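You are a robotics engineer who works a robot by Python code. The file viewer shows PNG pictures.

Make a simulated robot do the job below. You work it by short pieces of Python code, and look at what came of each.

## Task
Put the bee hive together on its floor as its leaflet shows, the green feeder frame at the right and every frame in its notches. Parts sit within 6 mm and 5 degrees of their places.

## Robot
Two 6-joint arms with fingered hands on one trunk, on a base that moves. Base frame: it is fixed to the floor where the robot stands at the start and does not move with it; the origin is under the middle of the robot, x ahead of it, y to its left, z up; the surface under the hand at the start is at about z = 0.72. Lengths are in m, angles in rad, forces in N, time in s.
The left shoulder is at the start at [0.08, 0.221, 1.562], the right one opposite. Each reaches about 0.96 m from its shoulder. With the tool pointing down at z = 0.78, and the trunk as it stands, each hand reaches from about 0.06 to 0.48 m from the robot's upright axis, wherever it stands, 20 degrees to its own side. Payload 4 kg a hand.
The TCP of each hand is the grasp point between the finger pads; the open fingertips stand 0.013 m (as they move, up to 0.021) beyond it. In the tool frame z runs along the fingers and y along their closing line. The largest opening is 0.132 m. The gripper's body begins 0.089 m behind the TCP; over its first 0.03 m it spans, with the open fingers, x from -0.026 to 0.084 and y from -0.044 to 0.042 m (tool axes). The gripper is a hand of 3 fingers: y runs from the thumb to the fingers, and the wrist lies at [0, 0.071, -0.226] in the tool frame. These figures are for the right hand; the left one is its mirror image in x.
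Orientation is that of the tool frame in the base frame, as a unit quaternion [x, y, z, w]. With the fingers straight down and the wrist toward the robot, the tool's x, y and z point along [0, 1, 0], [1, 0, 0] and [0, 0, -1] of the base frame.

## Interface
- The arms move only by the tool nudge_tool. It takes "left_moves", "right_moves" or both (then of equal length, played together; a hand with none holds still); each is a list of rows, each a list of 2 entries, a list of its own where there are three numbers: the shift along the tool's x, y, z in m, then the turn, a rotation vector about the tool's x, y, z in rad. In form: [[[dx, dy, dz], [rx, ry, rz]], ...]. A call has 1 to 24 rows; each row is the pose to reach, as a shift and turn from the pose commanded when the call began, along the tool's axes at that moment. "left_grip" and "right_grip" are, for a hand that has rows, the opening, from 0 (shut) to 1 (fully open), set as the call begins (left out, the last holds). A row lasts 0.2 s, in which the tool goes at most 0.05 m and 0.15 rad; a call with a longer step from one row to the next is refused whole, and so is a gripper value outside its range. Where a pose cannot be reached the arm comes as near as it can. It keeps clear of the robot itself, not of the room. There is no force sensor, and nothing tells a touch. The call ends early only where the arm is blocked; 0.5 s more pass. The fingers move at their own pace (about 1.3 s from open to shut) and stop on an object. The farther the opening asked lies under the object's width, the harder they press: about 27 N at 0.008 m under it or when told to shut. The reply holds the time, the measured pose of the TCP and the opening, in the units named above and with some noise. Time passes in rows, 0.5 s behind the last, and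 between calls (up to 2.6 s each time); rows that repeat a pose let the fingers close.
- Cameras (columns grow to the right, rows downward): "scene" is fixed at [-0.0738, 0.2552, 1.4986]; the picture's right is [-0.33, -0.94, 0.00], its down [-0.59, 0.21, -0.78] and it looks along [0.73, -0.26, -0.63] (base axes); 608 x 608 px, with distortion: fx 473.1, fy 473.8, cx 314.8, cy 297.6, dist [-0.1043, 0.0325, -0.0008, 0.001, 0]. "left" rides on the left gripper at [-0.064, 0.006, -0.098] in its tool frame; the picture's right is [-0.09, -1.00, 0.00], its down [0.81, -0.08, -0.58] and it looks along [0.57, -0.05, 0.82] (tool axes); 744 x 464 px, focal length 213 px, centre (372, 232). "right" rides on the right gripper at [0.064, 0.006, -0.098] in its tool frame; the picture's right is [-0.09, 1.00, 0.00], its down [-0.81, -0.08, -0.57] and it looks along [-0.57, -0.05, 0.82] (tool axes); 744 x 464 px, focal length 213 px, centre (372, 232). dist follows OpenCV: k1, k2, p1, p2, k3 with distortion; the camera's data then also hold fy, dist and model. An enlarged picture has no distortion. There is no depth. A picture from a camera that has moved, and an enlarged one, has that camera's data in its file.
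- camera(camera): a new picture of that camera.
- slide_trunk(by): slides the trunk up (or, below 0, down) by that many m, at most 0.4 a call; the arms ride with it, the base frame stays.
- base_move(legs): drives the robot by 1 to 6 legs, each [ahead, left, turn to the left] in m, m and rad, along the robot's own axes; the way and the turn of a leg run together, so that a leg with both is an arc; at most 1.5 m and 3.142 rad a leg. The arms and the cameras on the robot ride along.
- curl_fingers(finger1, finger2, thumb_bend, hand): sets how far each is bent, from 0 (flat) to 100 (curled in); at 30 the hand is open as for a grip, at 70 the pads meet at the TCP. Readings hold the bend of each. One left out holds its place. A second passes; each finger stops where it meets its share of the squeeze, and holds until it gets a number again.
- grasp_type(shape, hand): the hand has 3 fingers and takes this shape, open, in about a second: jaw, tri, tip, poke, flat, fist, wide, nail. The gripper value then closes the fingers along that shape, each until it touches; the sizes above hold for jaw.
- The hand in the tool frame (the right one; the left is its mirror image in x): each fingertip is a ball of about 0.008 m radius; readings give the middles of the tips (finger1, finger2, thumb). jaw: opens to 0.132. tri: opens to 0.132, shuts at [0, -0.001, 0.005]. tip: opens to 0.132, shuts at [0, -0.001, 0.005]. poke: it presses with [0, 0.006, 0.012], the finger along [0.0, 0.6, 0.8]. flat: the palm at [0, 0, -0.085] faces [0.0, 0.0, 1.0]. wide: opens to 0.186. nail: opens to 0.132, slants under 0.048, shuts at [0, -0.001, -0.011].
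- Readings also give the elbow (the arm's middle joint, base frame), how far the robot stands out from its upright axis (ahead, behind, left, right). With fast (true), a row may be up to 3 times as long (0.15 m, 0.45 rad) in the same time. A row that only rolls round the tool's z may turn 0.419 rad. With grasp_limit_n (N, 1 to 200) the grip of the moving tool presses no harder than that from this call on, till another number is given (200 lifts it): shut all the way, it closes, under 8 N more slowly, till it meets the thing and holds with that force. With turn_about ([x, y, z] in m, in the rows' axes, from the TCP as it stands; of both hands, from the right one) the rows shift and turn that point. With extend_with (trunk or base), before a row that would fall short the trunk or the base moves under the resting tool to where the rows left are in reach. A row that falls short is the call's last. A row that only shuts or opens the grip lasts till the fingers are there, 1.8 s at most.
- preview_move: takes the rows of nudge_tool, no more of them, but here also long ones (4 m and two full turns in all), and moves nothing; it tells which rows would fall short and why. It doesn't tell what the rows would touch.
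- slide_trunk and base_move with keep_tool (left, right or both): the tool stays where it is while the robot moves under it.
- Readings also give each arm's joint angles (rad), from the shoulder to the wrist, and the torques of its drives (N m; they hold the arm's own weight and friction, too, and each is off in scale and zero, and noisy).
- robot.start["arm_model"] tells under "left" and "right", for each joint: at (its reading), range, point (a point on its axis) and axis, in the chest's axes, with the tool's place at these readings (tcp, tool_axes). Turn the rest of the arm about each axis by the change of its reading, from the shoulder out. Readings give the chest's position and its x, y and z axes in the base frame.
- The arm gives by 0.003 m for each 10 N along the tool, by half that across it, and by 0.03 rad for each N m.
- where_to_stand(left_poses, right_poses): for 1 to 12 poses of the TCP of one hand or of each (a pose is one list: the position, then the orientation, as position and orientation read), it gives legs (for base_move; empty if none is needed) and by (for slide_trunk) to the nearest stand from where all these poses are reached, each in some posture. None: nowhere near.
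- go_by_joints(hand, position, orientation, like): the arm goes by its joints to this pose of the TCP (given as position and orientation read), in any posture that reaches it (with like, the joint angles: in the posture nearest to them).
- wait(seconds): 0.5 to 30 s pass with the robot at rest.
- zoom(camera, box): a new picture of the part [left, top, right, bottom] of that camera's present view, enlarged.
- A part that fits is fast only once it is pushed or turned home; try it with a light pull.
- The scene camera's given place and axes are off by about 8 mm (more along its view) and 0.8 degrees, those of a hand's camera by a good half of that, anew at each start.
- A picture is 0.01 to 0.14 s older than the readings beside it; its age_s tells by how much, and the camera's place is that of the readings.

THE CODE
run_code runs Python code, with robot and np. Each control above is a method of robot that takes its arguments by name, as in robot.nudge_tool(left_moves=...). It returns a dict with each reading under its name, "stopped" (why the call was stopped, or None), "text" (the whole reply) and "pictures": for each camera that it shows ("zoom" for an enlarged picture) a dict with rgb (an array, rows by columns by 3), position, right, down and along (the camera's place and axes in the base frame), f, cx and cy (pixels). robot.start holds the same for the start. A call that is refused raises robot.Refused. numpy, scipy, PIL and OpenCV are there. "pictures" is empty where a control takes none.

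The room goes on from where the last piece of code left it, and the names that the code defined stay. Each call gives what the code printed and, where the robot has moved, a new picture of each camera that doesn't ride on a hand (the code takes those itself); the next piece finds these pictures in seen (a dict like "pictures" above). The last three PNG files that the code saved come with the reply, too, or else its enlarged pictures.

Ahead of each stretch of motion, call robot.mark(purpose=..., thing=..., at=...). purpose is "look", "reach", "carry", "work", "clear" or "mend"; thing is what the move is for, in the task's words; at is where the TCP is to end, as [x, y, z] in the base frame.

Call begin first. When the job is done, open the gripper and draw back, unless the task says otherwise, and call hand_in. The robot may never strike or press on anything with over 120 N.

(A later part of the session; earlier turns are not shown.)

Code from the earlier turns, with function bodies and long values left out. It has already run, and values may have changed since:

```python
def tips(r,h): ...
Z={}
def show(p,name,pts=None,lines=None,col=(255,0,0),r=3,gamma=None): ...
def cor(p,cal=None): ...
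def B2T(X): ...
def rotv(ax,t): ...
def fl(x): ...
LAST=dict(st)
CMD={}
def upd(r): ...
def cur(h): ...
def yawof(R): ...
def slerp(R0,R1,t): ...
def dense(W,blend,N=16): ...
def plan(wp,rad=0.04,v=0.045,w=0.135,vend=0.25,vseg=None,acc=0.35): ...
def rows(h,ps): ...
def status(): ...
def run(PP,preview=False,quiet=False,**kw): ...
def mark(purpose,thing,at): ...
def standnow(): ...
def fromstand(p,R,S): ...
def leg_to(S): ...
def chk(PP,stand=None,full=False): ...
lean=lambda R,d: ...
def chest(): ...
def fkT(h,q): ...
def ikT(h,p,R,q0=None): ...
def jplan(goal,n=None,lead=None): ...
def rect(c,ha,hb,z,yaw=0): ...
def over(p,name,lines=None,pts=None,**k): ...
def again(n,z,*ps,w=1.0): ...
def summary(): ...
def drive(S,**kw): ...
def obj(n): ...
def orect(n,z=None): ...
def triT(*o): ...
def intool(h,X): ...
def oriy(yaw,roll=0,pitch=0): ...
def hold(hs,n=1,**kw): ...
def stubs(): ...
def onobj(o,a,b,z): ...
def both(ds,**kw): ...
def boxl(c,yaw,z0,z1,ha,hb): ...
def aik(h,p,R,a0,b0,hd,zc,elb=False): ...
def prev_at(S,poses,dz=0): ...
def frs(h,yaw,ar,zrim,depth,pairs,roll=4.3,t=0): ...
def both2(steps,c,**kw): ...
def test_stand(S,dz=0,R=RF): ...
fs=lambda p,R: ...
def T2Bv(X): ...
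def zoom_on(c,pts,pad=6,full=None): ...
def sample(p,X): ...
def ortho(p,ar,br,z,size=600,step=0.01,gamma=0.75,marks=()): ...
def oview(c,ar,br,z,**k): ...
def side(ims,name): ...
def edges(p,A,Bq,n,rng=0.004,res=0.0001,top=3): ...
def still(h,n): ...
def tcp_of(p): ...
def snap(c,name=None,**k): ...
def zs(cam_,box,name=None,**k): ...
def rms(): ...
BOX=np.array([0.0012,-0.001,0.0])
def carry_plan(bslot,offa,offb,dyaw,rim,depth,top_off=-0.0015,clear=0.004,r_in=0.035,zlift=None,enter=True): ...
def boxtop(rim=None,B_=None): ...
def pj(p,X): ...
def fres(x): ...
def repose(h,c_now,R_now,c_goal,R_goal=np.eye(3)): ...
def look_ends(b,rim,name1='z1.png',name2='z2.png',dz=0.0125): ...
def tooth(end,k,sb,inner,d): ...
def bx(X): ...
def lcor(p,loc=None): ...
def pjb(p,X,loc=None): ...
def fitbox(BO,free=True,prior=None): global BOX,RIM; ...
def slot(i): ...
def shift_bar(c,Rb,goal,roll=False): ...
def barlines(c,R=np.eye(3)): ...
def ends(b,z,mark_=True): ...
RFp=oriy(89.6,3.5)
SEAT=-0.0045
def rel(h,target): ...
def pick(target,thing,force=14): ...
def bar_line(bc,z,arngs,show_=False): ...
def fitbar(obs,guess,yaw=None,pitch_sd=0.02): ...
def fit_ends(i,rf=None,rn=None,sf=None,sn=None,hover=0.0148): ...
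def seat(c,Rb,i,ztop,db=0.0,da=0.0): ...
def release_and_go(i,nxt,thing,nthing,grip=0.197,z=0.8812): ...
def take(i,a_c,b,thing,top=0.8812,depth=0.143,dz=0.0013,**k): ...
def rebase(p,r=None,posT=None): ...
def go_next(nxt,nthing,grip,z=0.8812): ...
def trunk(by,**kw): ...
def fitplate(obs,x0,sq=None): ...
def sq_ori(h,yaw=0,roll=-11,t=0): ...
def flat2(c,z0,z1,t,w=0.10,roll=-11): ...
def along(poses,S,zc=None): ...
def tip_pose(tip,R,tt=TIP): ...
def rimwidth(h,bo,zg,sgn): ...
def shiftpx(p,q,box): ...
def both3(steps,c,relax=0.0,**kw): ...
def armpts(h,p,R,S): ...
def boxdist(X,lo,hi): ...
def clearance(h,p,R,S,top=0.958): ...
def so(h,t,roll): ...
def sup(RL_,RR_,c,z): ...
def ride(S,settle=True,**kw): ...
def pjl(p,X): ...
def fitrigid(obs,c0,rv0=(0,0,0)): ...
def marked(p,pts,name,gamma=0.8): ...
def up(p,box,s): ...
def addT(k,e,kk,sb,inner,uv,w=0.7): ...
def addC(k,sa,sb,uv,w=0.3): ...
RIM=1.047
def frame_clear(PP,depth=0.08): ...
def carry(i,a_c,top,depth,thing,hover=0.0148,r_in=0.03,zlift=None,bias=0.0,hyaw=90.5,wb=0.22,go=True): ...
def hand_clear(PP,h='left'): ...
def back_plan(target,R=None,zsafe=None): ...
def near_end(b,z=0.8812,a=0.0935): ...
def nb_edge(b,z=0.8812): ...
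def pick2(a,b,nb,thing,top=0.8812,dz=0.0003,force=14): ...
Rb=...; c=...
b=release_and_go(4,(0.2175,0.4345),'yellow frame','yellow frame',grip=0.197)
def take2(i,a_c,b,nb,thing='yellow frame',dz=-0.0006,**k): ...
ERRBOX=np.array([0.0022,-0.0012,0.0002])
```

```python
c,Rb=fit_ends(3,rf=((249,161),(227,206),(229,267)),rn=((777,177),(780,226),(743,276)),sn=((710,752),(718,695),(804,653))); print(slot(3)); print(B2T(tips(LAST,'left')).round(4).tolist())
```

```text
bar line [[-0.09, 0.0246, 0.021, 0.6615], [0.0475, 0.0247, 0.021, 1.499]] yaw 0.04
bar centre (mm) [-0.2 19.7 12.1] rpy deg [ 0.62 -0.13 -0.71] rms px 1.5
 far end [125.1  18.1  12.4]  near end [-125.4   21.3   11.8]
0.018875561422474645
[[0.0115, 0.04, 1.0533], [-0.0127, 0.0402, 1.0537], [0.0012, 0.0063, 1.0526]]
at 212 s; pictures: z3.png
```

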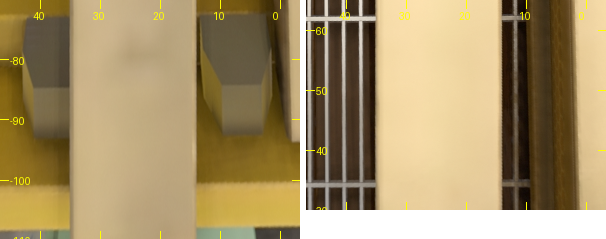

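```python
seat(c,Rb,3,0.0012,db=0.0003,da=-0.0002)
```

```text
4 rows
left [-0.0002  0.0216  1.0482] yaw 91.9 w 0.0181 err [ 0.0027 -0.0013 -0.0016] [ 0.002 -0.005  0.004] q [-0.915  0.166  1.723  0.367 -1.363  2.527]
right [ 0.0206 -0.2734  1.1512] yaw -159.9 w 0.1316 err [0.0006 0.0016 0.0012] [0.004 0.002 0.001] q [ 0.951  0.019  2.189  0.764 -1.824  2.192]
base [-0.3529  0.2032] 0.46 chest z 1.5722 t 213.4
at 213 s; pictures: scene, z1.png
```

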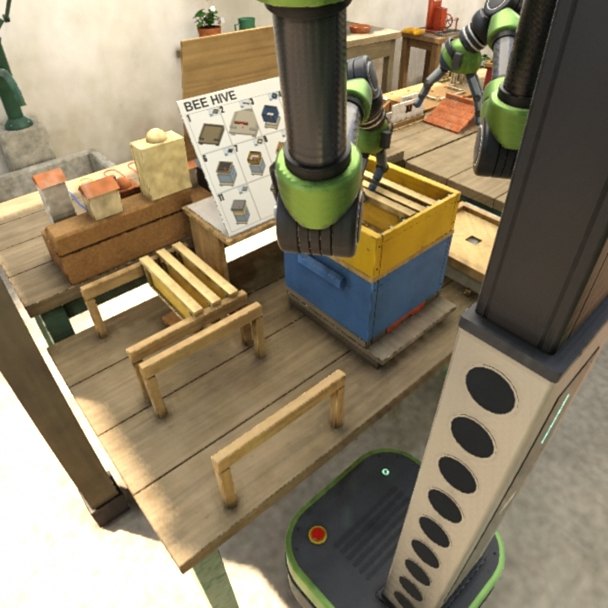

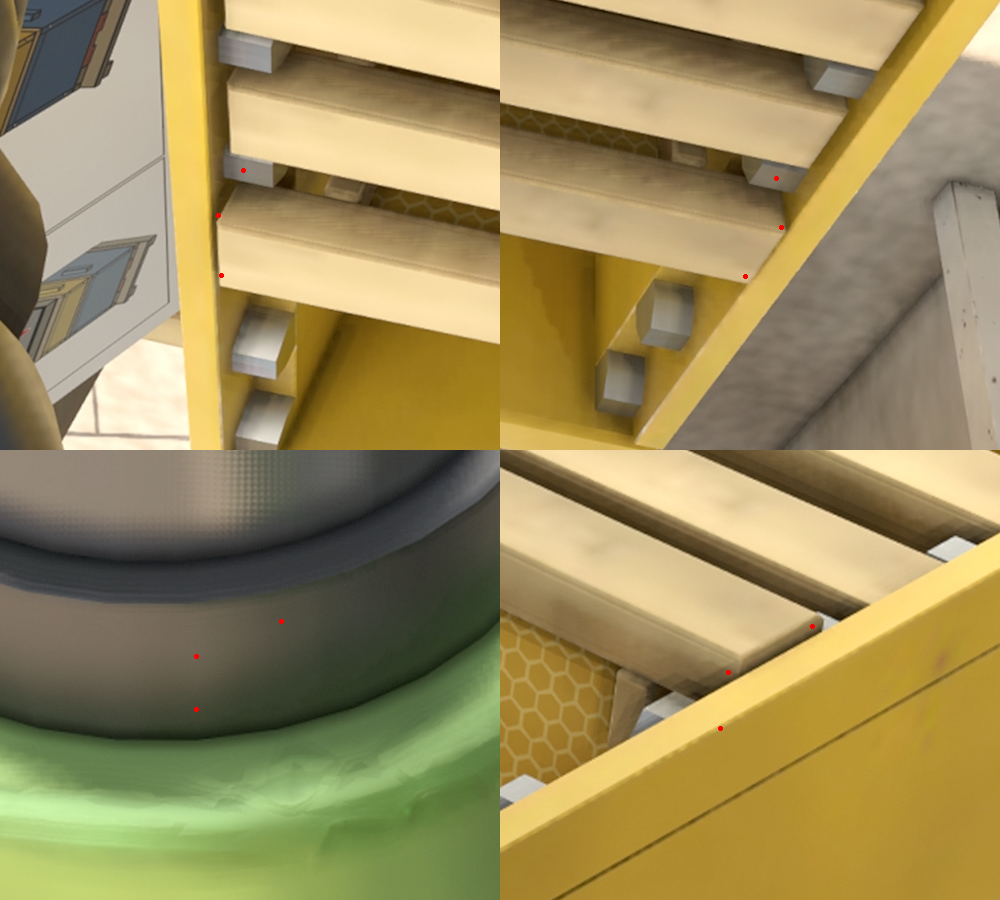

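```python
PPt=back_plan((0.2175,0.393,0.898)); chk(PPt)
b=release_and_go(3,(0.2172,0.392),'yellow frame','yellow frame',grip=0.197)
ae=near_end(b+0.0025); nb_edge(b+0.0015); pl=snap('left','l.png')
```

```text
{'ledge': 0.075, 'leaf1': 0.043, 'leaf2': 0.035, 'leaf3': 0.06}
left min margin 0.21 at row 8 of 15; max pitch 1.76; min elbow z 1.20
{'ledge': 0.075, 'leaf1': 0.043, 'leaf2': 0.035, 'leaf3': 0.06}
released [-0.0015  0.0224  1.0497] 0.0252
15 rows
left [0.2193 0.3933 0.8958] yaw 89.9 w 0.0264 err [ 0.0021  0.0003 -0.0024] [-0.002  0.001  0.005] q [ 0.049  0.353  1.012  0.644 -1.442  1.398]
right [ 0.0204 -0.2717  1.1515] yaw -159.9 w 0.1316 err [0.0004 0.0033 0.0015] [0.004 0.002 0.001] q [ 0.955  0.019  2.189  0.766 -1.826  2.192]
base [-0.3529  0.2032] 0.46 chest z 1.5722 t 218.6
bar line [[0.1172, 0.3949, 0.0218, 0.6995], [0.2647, 0.3936, 0.0217, 0.7854]] yaw -0.49
bar b (tip frame) 0.3926 tips [[0.2311, 0.4143, 0.8913], [0.2077, 0.4141, 0.8928], [0.2187, 0.3719, 0.89]]
near end [(np.float64(-0.6), 0.82), (np.float64(-5.0), 0.02), (np.float64(-4.3), 0.02)]
neighbour edge cands [(np.float64(0.3681), 0.49), (np.float64(0.3614), 0.43), (np.float64(0.3644), 0.32), (np.float64(0.3703), 0.17)]
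at 219 s; pictures: scene, z1.png, z2.png, l.png
```

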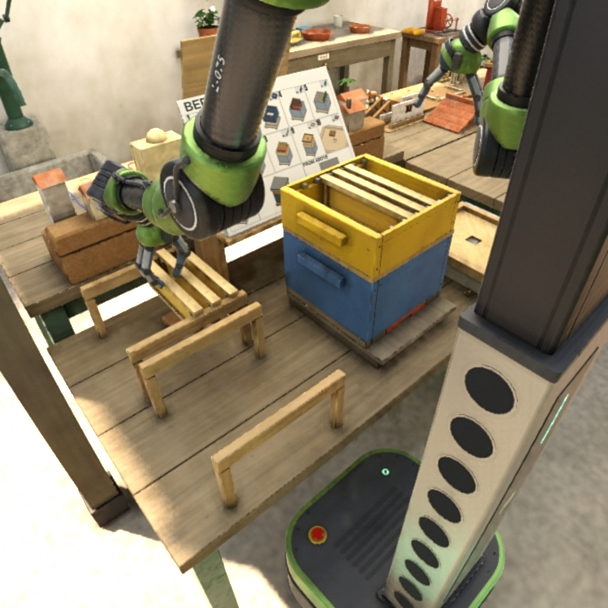

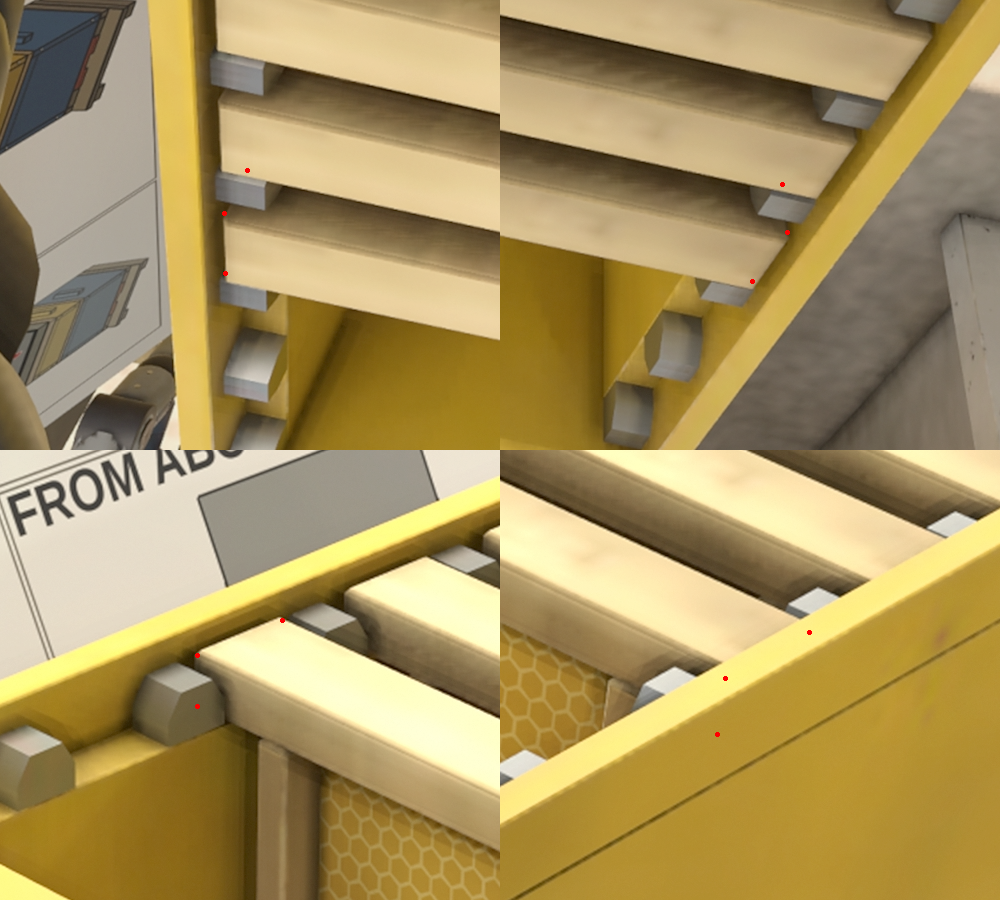

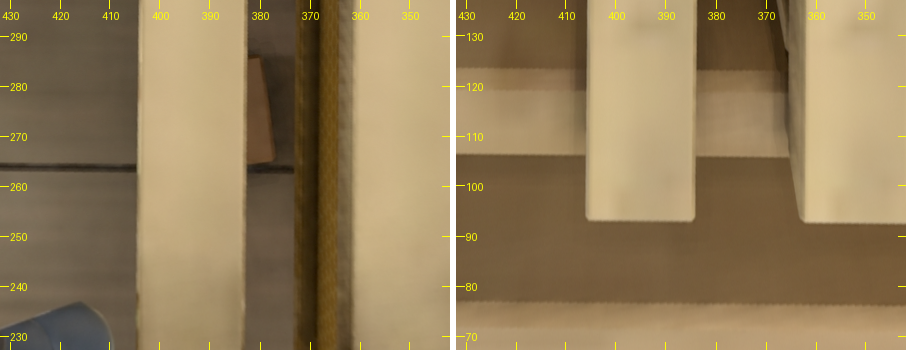

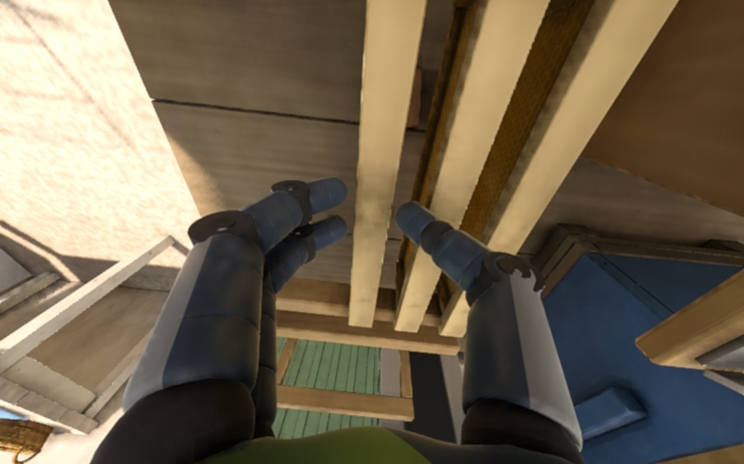

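```python
def carry(i,a_c,top,depth,thing,hover=0.0148,r_in=0.03,zlift=None,bias=0.0,hyaw=90.7,wb=0.22,wa=0.002,go=True):
    t=B2T(tips(LAST,'left')); pm,Rm=cur('left'); p,R=CMD['left']
    off=np.array([a_c-pm[0],((t[0,1]+t[1,1])/2+t[2,1])/2-pm[1]-0.0015,top-pm[2]])
    dy=BOX[2]+np.radians(hyaw-yawof(Rm)); Rn=rotv([0,0,1],dy)@R
    hov=bx((0,slot(i)+bias,hover))-off-ERRBOX; zh=RIM+depth+0.018-off[2]
    zl=zlift or p[2]+depth+0.022
    W=[(np.array([p[0],p[1],zl]),R),(np.array([hov[0]+wa,wb,max(zh,zl)]),Rn),(np.array([hov[0],hov[1],zh+r_in*0.3]),Rn),(hov,Rn)]
    PP=plan({'left':W},rad=[0.022,0.06,r_in],v=0.046,vseg=[0.034,0.046,0.046,0.034],acc=0.3)
    fc=frame_clear(PP); hc=hand_clear(PP); print(fc,hc); chk(PP)
    if not go or min(list(fc.values())+list(hc.values()))<0.014: print('not moved'); return PP
    txt=robot.preview_move(left_moves=rows('left',PP['left'][:24]))['text']
    if 'every row' not in txt: print(txt); return PP
    mark('carry',thing,bx((0,slot(i),SEAT))); run(PP)
    ends(slot(i)+bias,hover)
    return PP
ERRBOX=np.array([0.002,-0.0008,-0.0005])
PP=take2(2,0.218,0.3926,0.360,wb=0.24)
```

```text
before [0.2162 0.396  0.8818] [[0.228, 0.417, 0.8773], [0.2046, 0.4168, 0.8788], [0.2156, 0.3746, 0.876]]
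after [0.2163 0.3963 0.8815] [[0.2288, 0.4126, 0.8772], [0.2043, 0.4134, 0.8773], [0.2165, 0.3778, 0.8779]] 0.0194
{'ledge': 0.068, 'leaf1': 0.03, 'leaf2': 0.051, 'leaf3': 0.088, 'super': 0.023} {'ledge': 0.083, 'leaf1': 0.062, 'leaf2': 0.049, 'leaf3': 0.068}
left min margin 0.13 at row 10 of 18; max pitch 1.84; min elbow z 1.20
18 rows
left [-0.0031  0.0593  1.061 ] yaw 91.4 w 0.0194 err [ 0.0009 -0.0025 -0.0012] [0.001 0.001 0.003] q [-0.857  0.093  1.848  0.398 -1.435  2.491]
right [ 0.0192 -0.273   1.1512] yaw -159.9 w 0.1316 err [-0.0008  0.002   0.0012] [0.005 0.001 0.001] q [ 0.951  0.019  2.189  0.764 -1.824  2.192]
base [-0.3529  0.2032] 0.46 chest z 1.5725 t 225.2
at 225 s; pictures: scene, z2.png, z1.png
```

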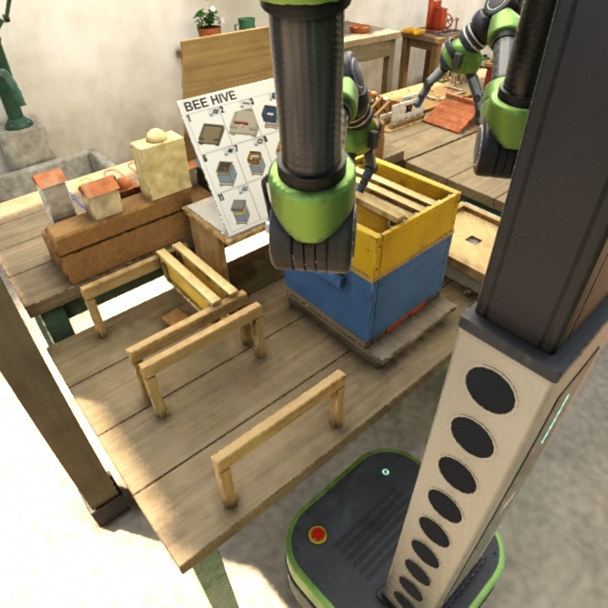

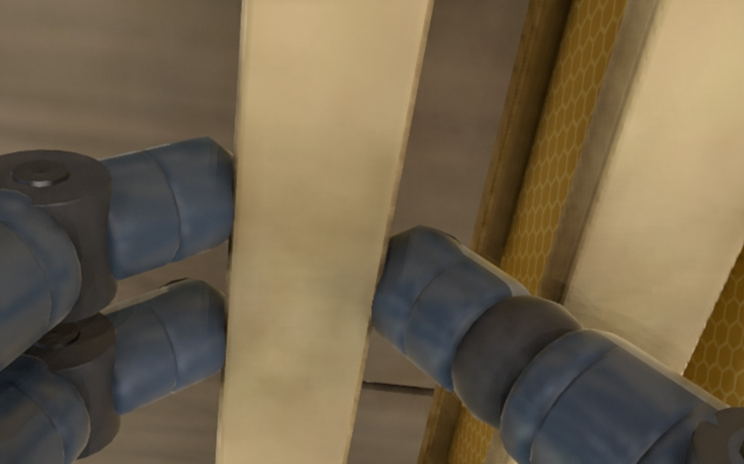

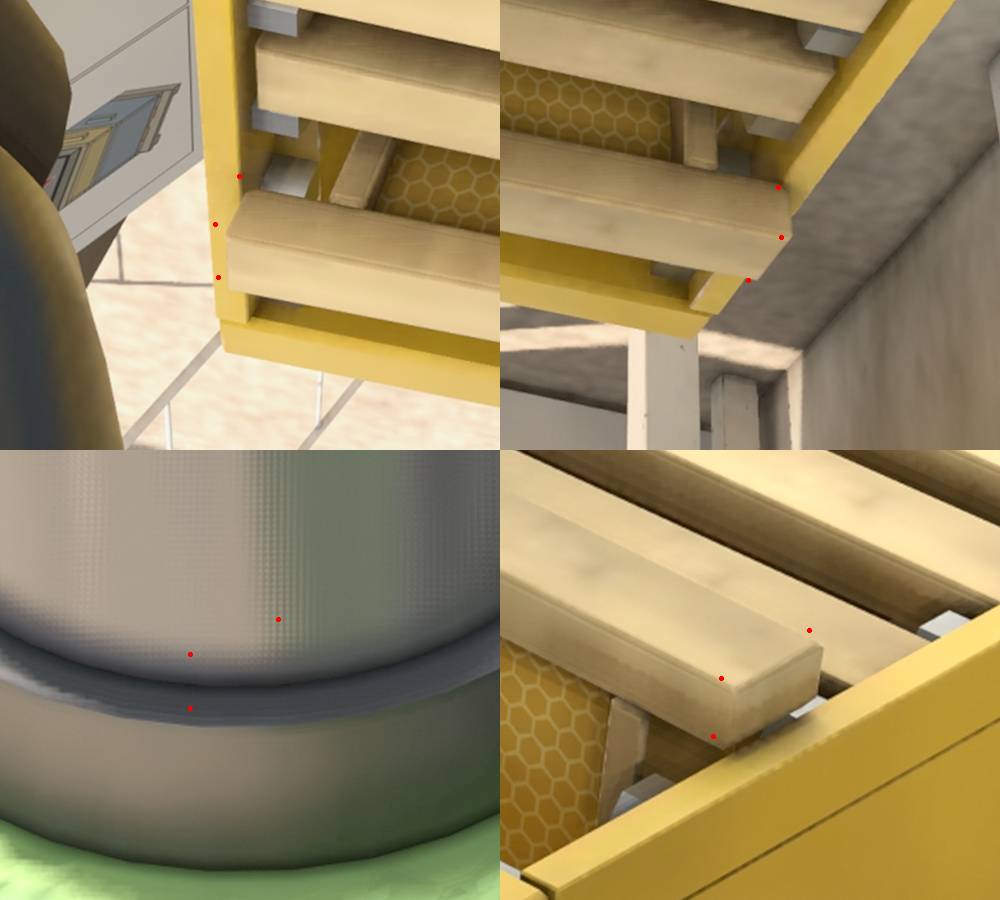

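```python
c,Rb=fit_ends(2,rf=((249,189),(226,237),(228,289)),rn=((789,188),(792,239),(759,281)),sn=((726,751),(733,692),(824,646))); print(slot(2)); print(B2T(tips(LAST,'left')).round(4).tolist())
```

```text
bar line [[-0.09, 0.0597, 0.0218, 0.7766], [0.0475, 0.0607, 0.0221, 1.5001]] yaw 0.44
bar centre (mm) [-3.2 56.7 15.6] rpy deg [-0.08 -0.72 -0.35] rms px 1.0
 far end [122.1  55.9  17.1]  near end [-128.5   57.4   14. ]
0.056626684267423934
[[0.009, 0.076, 1.0567], [-0.0156, 0.076, 1.0569], [-0.0024, 0.0409, 1.0574]]
at 225 s; pictures: z3.png
```

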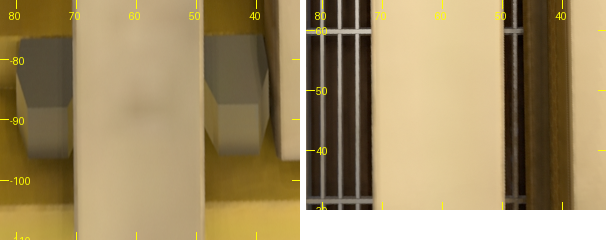

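```python
seat(c,Rb,2,0.001,db=0.0003,da=0.0005)
```

```text
5 rows
left [0.0021 0.061  1.0466] yaw 92.0 w 0.0195 err [ 0.0025 -0.0011 -0.001 ] [-0.001 -0.001  0.007] q [-0.843  0.094  1.806  0.41  -1.407  2.477]
right [ 0.0199 -0.2724  1.151 ] yaw -159.9 w 0.1316 err [-0.0001  0.0026  0.001 ] [0.005 0.001 0.001] q [ 0.951  0.019  2.189  0.764 -1.824  2.192]
base [-0.3529  0.2032] 0.46 chest z 1.5726 t 226.4
at 226 s; pictures: scene, z1.png
```

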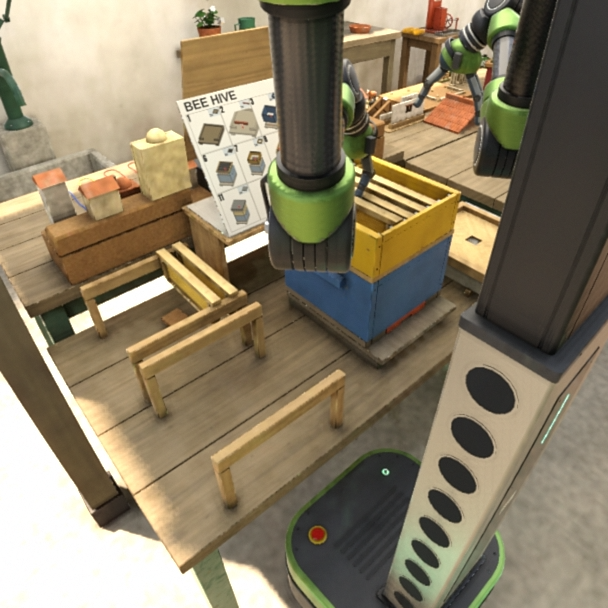

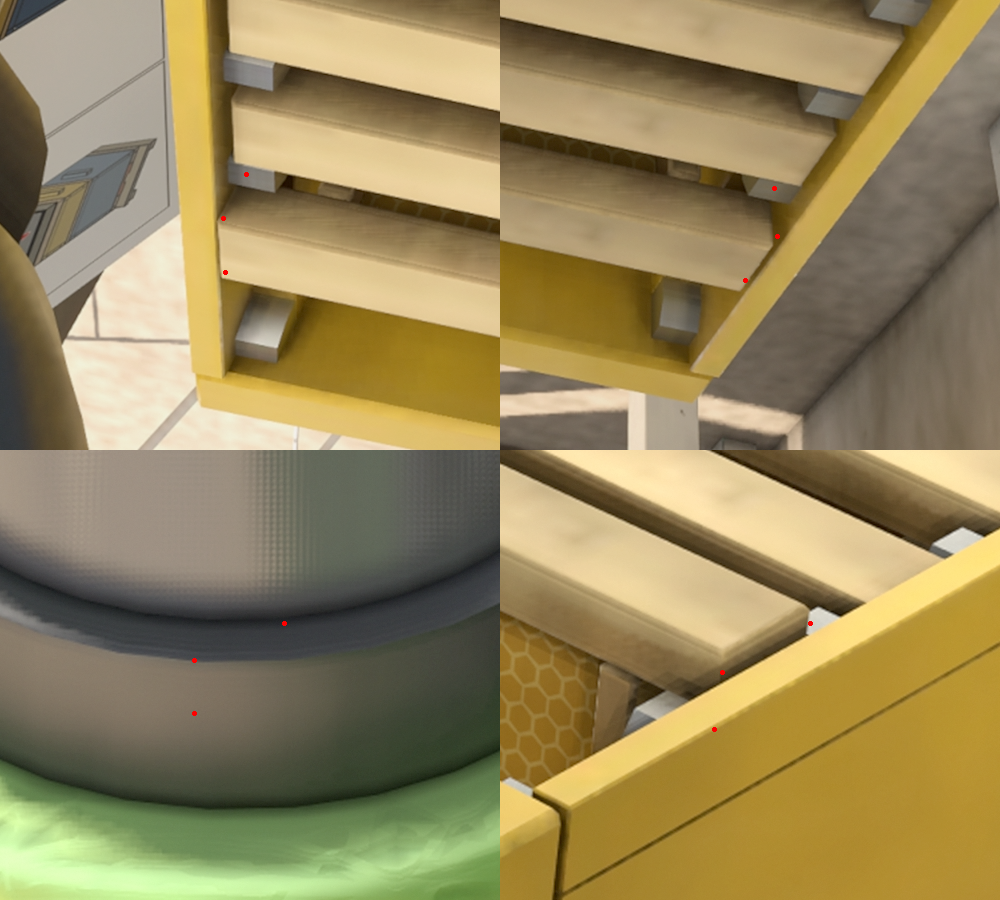

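```python
def back_plan(target,R=None,zsafe=None):
    p,R0_=CMD['left']; R=RFp if R is None else R; target=np.array(target,float)
    zs_=zsafe or RIM+0.04
    wb=0.2 if target[1]>0.41 else (0.27 if target[1]>0.37 else 0.295)
    W=[(np.array([p[0],p[1],max(zs_,p[2]+0.03)]),R0_),(np.array([p[0]+(target[0]-p[0])*0.3,wb,zs_]),slerp(R0_,R,0.5)),(target+[0,0,0.03],R),(target,R)]
    PP=plan({'left':W},rad=[0.02,0.06,0.03],v=0.046,vseg=[0.04,0.046,0.046,0.03],acc=0.3)
    print(hand_clear(PP)); return PP
PPt=back_plan((0.2172,0.350,0.898)); chk(PPt)
b=release_and_go(2,(0.2165,0.3485),'yellow frame','yellow frame',grip=0.197)
ae=near_end(b+0.0025); nb_edge(b+0.0015); pl=snap('left','l.png')
```

```text
{'ledge': 0.036, 'leaf1': 0.027, 'leaf2': 0.028, 'leaf3': 0.046}
left min margin 0.19 at row 7 of 14; max pitch 1.78; min elbow z 1.20
{'ledge': 0.036, 'leaf1': 0.028, 'leaf2': 0.028, 'leaf3': 0.046}
released [0.0017 0.0613 1.0458] 0.025
14 rows
left [0.2168 0.3502 0.895 ] yaw 90.0 w 0.0264 err [ 0.0003  0.0007 -0.0032] [-0.003  0.003  0.007] q [-0.038  0.346  1.021  0.653 -1.391  1.468]
right [ 0.0196 -0.2723  1.151 ] yaw -159.9 w 0.1316 err [-0.0004  0.0027  0.001 ] [0.005 0.001 0.001] q [ 0.955  0.019  2.19   0.766 -1.826  2.192]
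base [-0.3529  0.2032] 0.46 chest z 1.5724 t 231.0
bar line [[0.1165, 0.3519, 0.0218, 0.6757], [0.264, 0.3511, 0.0211, 0.616]] yaw -0.29
bar b (tip frame) 0.3499 tips [[0.2281, 0.371, 0.891], [0.2042, 0.3715, 0.8909], [0.2173, 0.3282, 0.8897]]
near end [(np.float64(-1.5), 0.8), (np.float64(-7.4), 0.03), (np.float64(-5.1), 0.02)]
neighbour edge cands [(np.float64(0.3189), 0.42), (np.float64(0.3254), 0.39), (np.float64(0.3218), 0.36), (np.float64(0.3204), 0.18)]
at 231 s; pictures: scene, z1.png, z2.png, l.png
```

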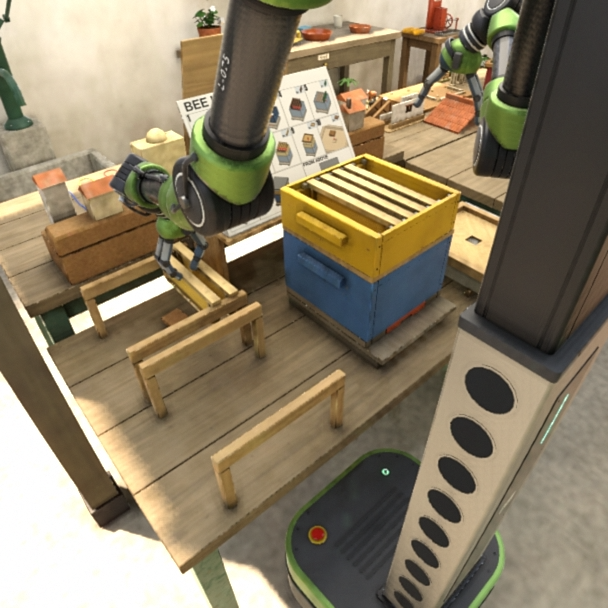

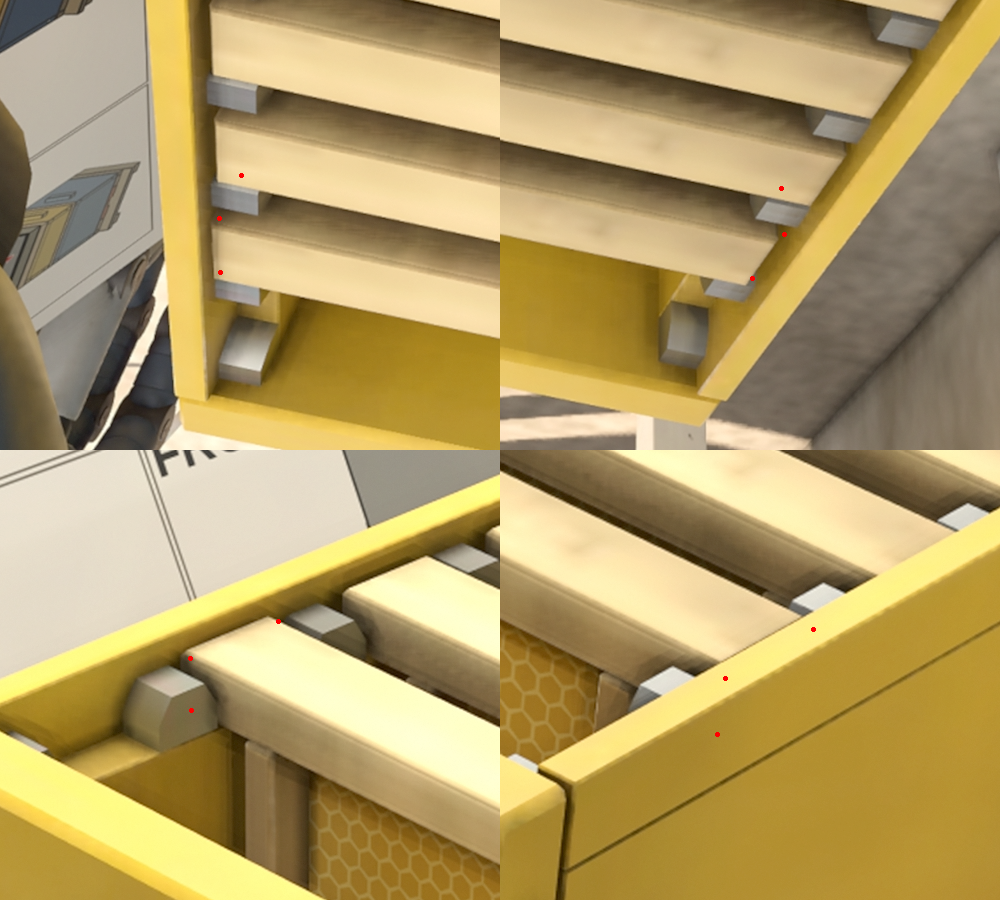

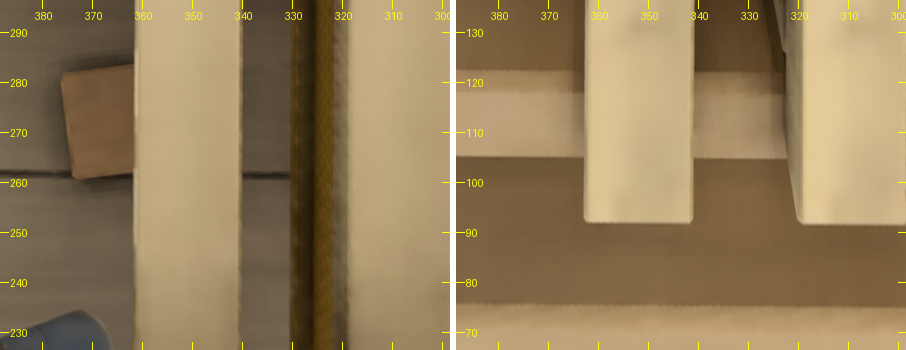

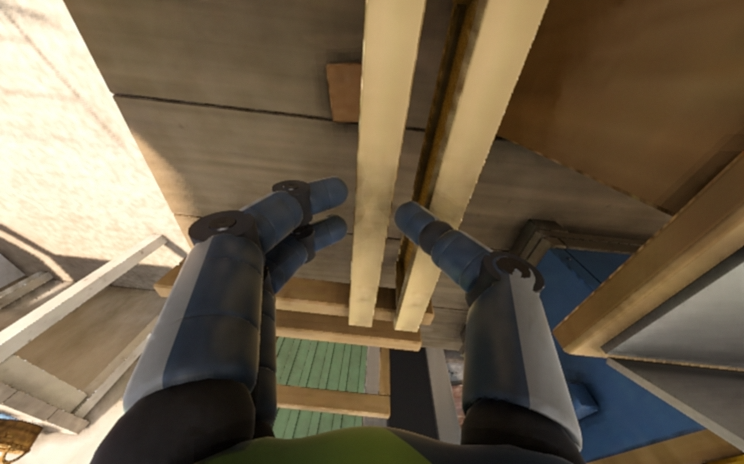

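```python
Z['lec']=pl
def onz(p,uv,z):
    q=cor(Z[p] if isinstance(p,str) else p); d=np.array(q['along'])+np.array(q['right'])*(uv[0]-q['cx'])/q['f']+np.array(q['down'])*(uv[1]-q['cy'])/q['f']
    o=np.array(q['position']); return B2T(o+d*(z-o[2])/d[2])
print('ledge top corner',onz(pl,(572,352),0.945),'edge',onz(pl,(740,185),0.945),'low corner',onz(pl,(556,332),0.925),'leaflet corner',onz(pl,(606,353),0.95))
ERRBOX=np.array([0.001,-0.0008,0.0])
PP=take2(1,0.2173,0.3499,0.3174,wb=0.26,hover=0.017,bias=-0.0012,dz=-0.0008)
```

```text
ledge top corner [0.1971 0.2658 0.945 ] edge [0.2674 0.2754 0.945 ] low corner [0.1794 0.2486 0.925 ] leaflet corner [0.2075 0.2639 0.95  ]
before [0.2176 0.3529 0.8814] [[0.2289, 0.3737, 0.8774], [0.205, 0.3742, 0.8773], [0.2182, 0.3309, 0.8761]]
after [0.218  0.3531 0.8815] [[0.2306, 0.3703, 0.8782], [0.2068, 0.3701, 0.8775], [0.2176, 0.3359, 0.8771]] 0.0196
grip doubtful
at 233 s; pictures: scene, z2.png
```

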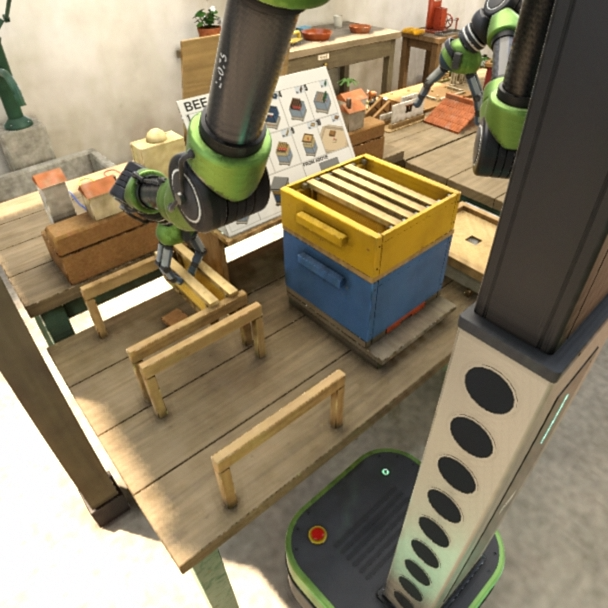

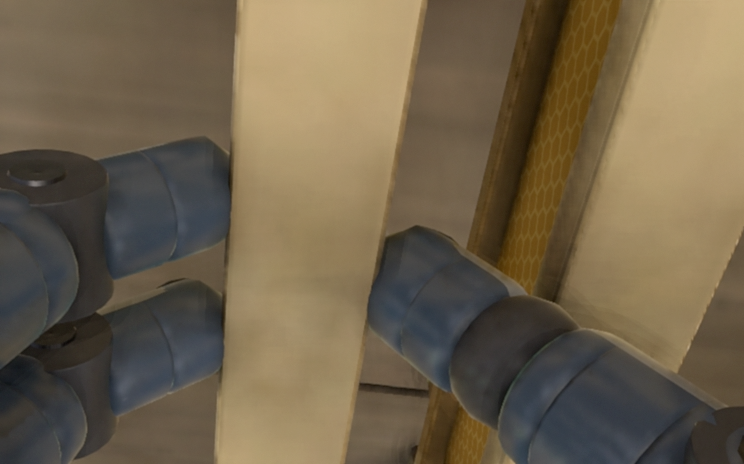

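```python
PP=carry(1,0.2173,0.8812,0.08,'yellow frame',wb=0.27,wa=0.012,hover=0.017,bias=-0.0012)
```

```text
{'ledge': 0.062, 'leaf1': 0.034, 'leaf2': 0.048, 'leaf3': 0.078, 'super': 0.024} {'ledge': 0.04, 'leaf1': 0.038, 'leaf2': 0.035, 'leaf3': 0.042}
left min margin 0.09 at row 9 of 17; max pitch 1.88; min elbow z 1.20
17 rows
left [0.0003 0.0955 1.0633] yaw 91.4 w 0.0196 err [ 0.0014 -0.002  -0.0006] [ 0.002 -0.003  0.005] q [-0.792  0.035  1.925  0.426 -1.478  2.438]
right [ 0.0194 -0.273   1.1502] yaw -159.9 w 0.1316 err [-0.0006  0.002   0.0002] [0.005 0.001 0.001] q [ 0.951  0.019  2.187  0.764 -1.824  2.192]
base [-0.3529  0.2032] 0.46 chest z 1.5719 t 237.2
at 237 s; pictures: scene, z1.png
```

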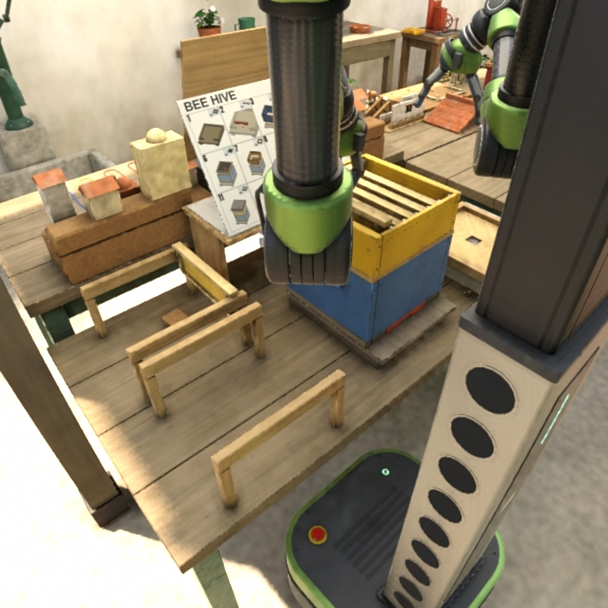

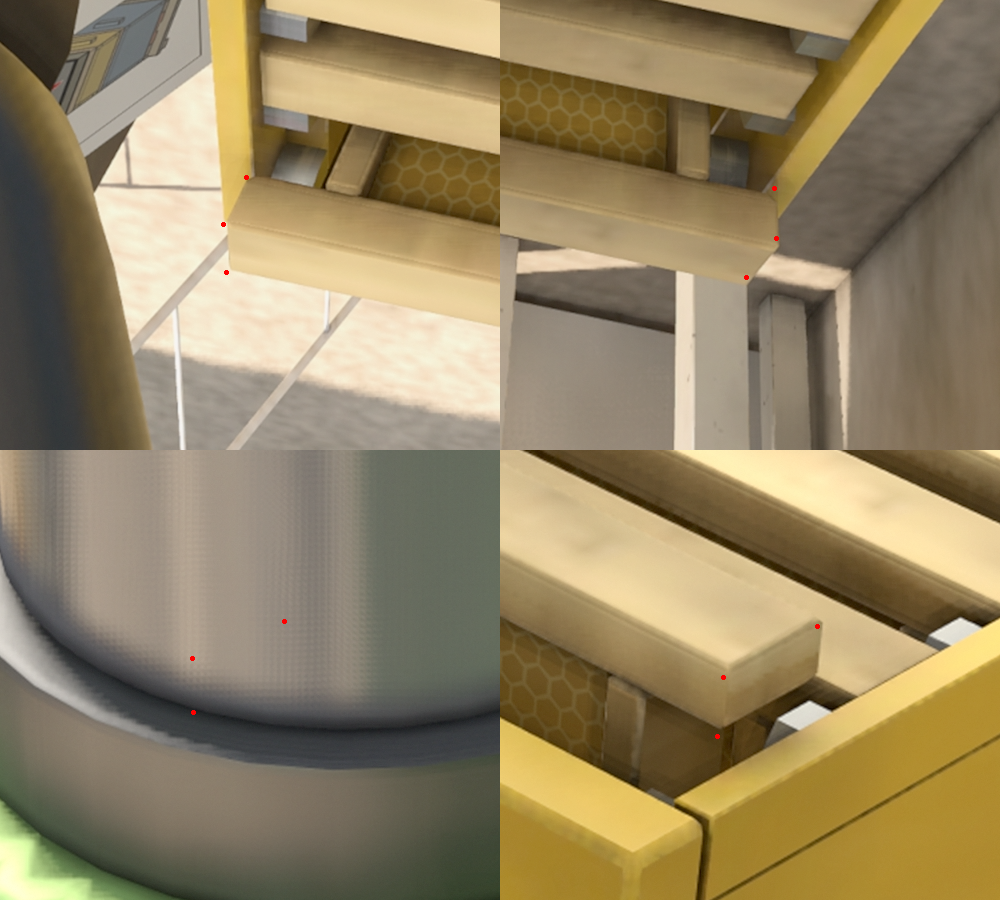

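```python
c,Rb=fit_ends(1,rf=((248,177),(227,224),(229,271)),rn=((775,194),(777,245),(748,284)),sn=((722,728),(728,670),(823,622)),hover=0.017); print(slot(1)); print(B2T(tips(LAST,'left')).round(4).tolist(), RIM)
def toolpt(uv,x,h='left'):
    sg=-1 if h=='left' else 1
    o=np.array([sg*0.064,0.006,-0.098]); r=np.array([-0.09,sg*1.0,0]); d=np.array([-sg*0.81,-0.08,-0.575]); a=np.array([-sg*0.57,-0.05,0.82])
    v=a+r*(uv[0]-372)/213+d*(uv[1]-232)/213; return (o+v*(x-o[0])/v[0]).round(4)
print('left thumb knuckle g=.197',toolpt((511,266),-0.009),'outer',toolpt((543,280),-0.009),'tip',toolpt((412,217),0))
print('right thumb knuckle g=1',toolpt((183,298),0.009,'right'),'outer',toolpt((151,318),0.009,'right'),'tip',toolpt((234,238),0,'right'))
print({k:LAST[k] for k in LAST if 'bend' in k or 'finger' in k})
```

```text
bar line [[-0.09, 0.0966, 0.022, 0.7179], [0.0475, 0.0975, 0.0218, 1.6935]] yaw 0.38
bar centre (mm) [-0.6 92.2 17.9] rpy deg [ 0.31  0.19 -0.39] rms px 1.2
 far end [124.7  91.3  17.5]  near end [-125.8   93.    18.3]
0.09437780711237323
[[0.0123, 0.1118, 1.0595], [-0.0113, 0.1123, 1.0593], [0.0003, 0.0784, 1.0588]] 1.046606311607432
left thumb knuckle g=.197 [-0.009  -0.0554 -0.0355] outer [-0.009  -0.0644 -0.0422] tip [ 0.    -0.024  0.013]
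right thumb knuckle g=1 [ 0.009  -0.0654 -0.0504] outer [ 0.009  -0.0706 -0.0578] tip [ 0.     -0.0778 -0.0018]
{'left_bend': [65.0, 65.0, 64.0], 'left_fingertips': [[-0.0124, 0.0157, 0.0048], [0.0112, 0.0168, 0.005], [0.0004, -0.0174, 0.0034]], 'right_bend': [30.0, 30.0, 30.0], 'right_fingertips': [[0.0123, 0.0742, 0.0047], [-0.0122, 0.0734, 0.0049], [-0.0002, -0.0755, 0.004]]}
at 237 s; pictures: z3.png
```

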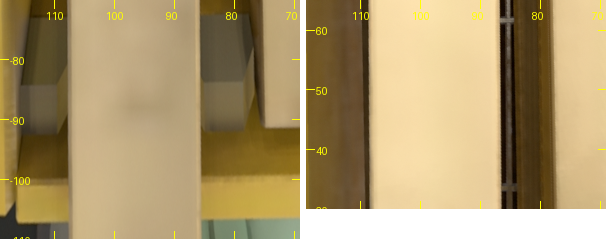

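```python
seat(c,Rb,1,0.0088,db=-0.0017,da=0.0); print(B2T(tips(LAST,'left')).round(4).tolist())
```

```text
4 rows
left [0.0014 0.0969 1.0558] yaw 91.9 w 0.0197 err [ 0.0019 -0.0012  0.001 ] [0.002 0.004 0.006] q [-0.787  0.028  1.908  0.424 -1.454  2.433]
right [ 0.0192 -0.2727  1.1504] yaw -159.9 w 0.1316 err [-0.0008  0.0023  0.0004] [0.005 0.001 0.001] q [ 0.951  0.019  2.189  0.764 -1.824  2.192]
base [-0.3529  0.2032] 0.46 chest z 1.572 t 238.3
[[0.0133, 0.1133, 1.052], [-0.0104, 0.1136, 1.0519], [0.0015, 0.0797, 1.0513]]
at 238 s; pictures: scene, z1.png
```

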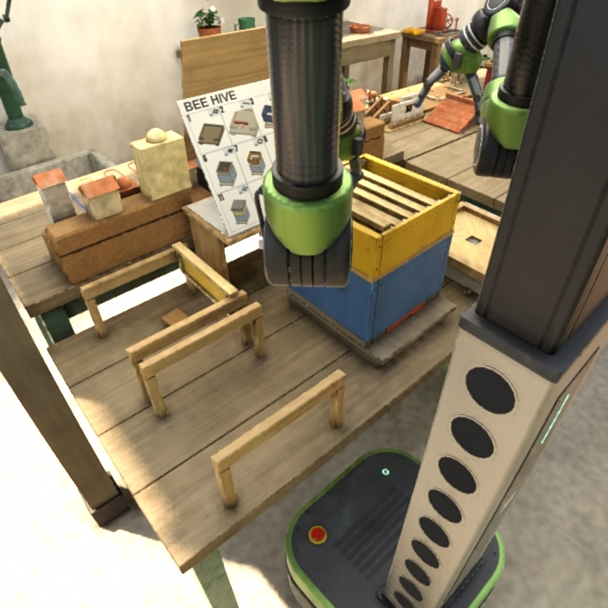

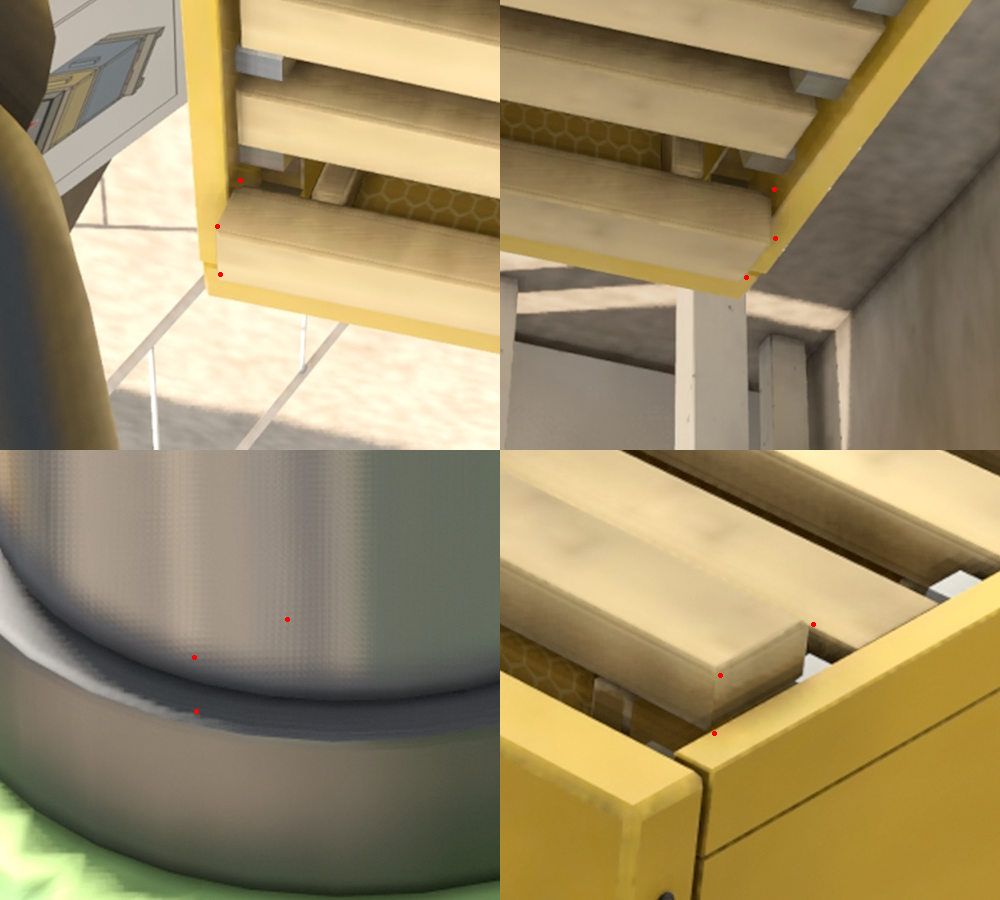

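```python
c,Rb=fit_ends(1,rf=((237,186),(214,233),(217,281)),rn=((770,196),(771,244),(742,283)),sn=((711,729),(717,672),(809,623)),hover=0.0105)
```

```text
bar line [[-0.09, 0.0972, 0.0218, 0.8999], [0.0475, 0.0989, 0.0216, 1.4779]] yaw 0.71
bar centre (mm) [ 0.3 93.5  9.8] rpy deg [ 0.16 -0.06 -0.07] rms px 1.1
 far end [125.6  93.3   9.9]  near end [-125.    93.6    9.7]
at 238 s; pictures: z3.png
```

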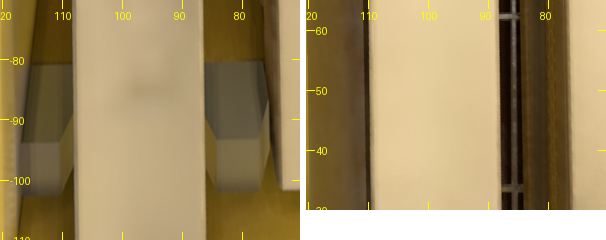

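```python
mark('clear','yellow frame',CMD['left'][0]+[0,0,0.04])
upd(robot.curl_fingers(thumb_bend=59,hand='left')); print(LAST['left_bend'],B2T(tips(LAST,'left')).round(4).tolist())
ends(slot(1),SEAT)
Z['ls']=zs('scene',[150,190,290,330],'z2.png',gamma=0.8)
show(up(Z['lec'],(480,130,744,464),3),'z3.png',gamma=0.7)
```

```text
[65.0, 65.0, 62.0] [[0.0126, 0.1133, 1.0517], [-0.0117, 0.1143, 1.0524], [0.0013, 0.074, 1.05]]
at 240 s; pictures: scene, z1.png, z2.png, z3.png
```

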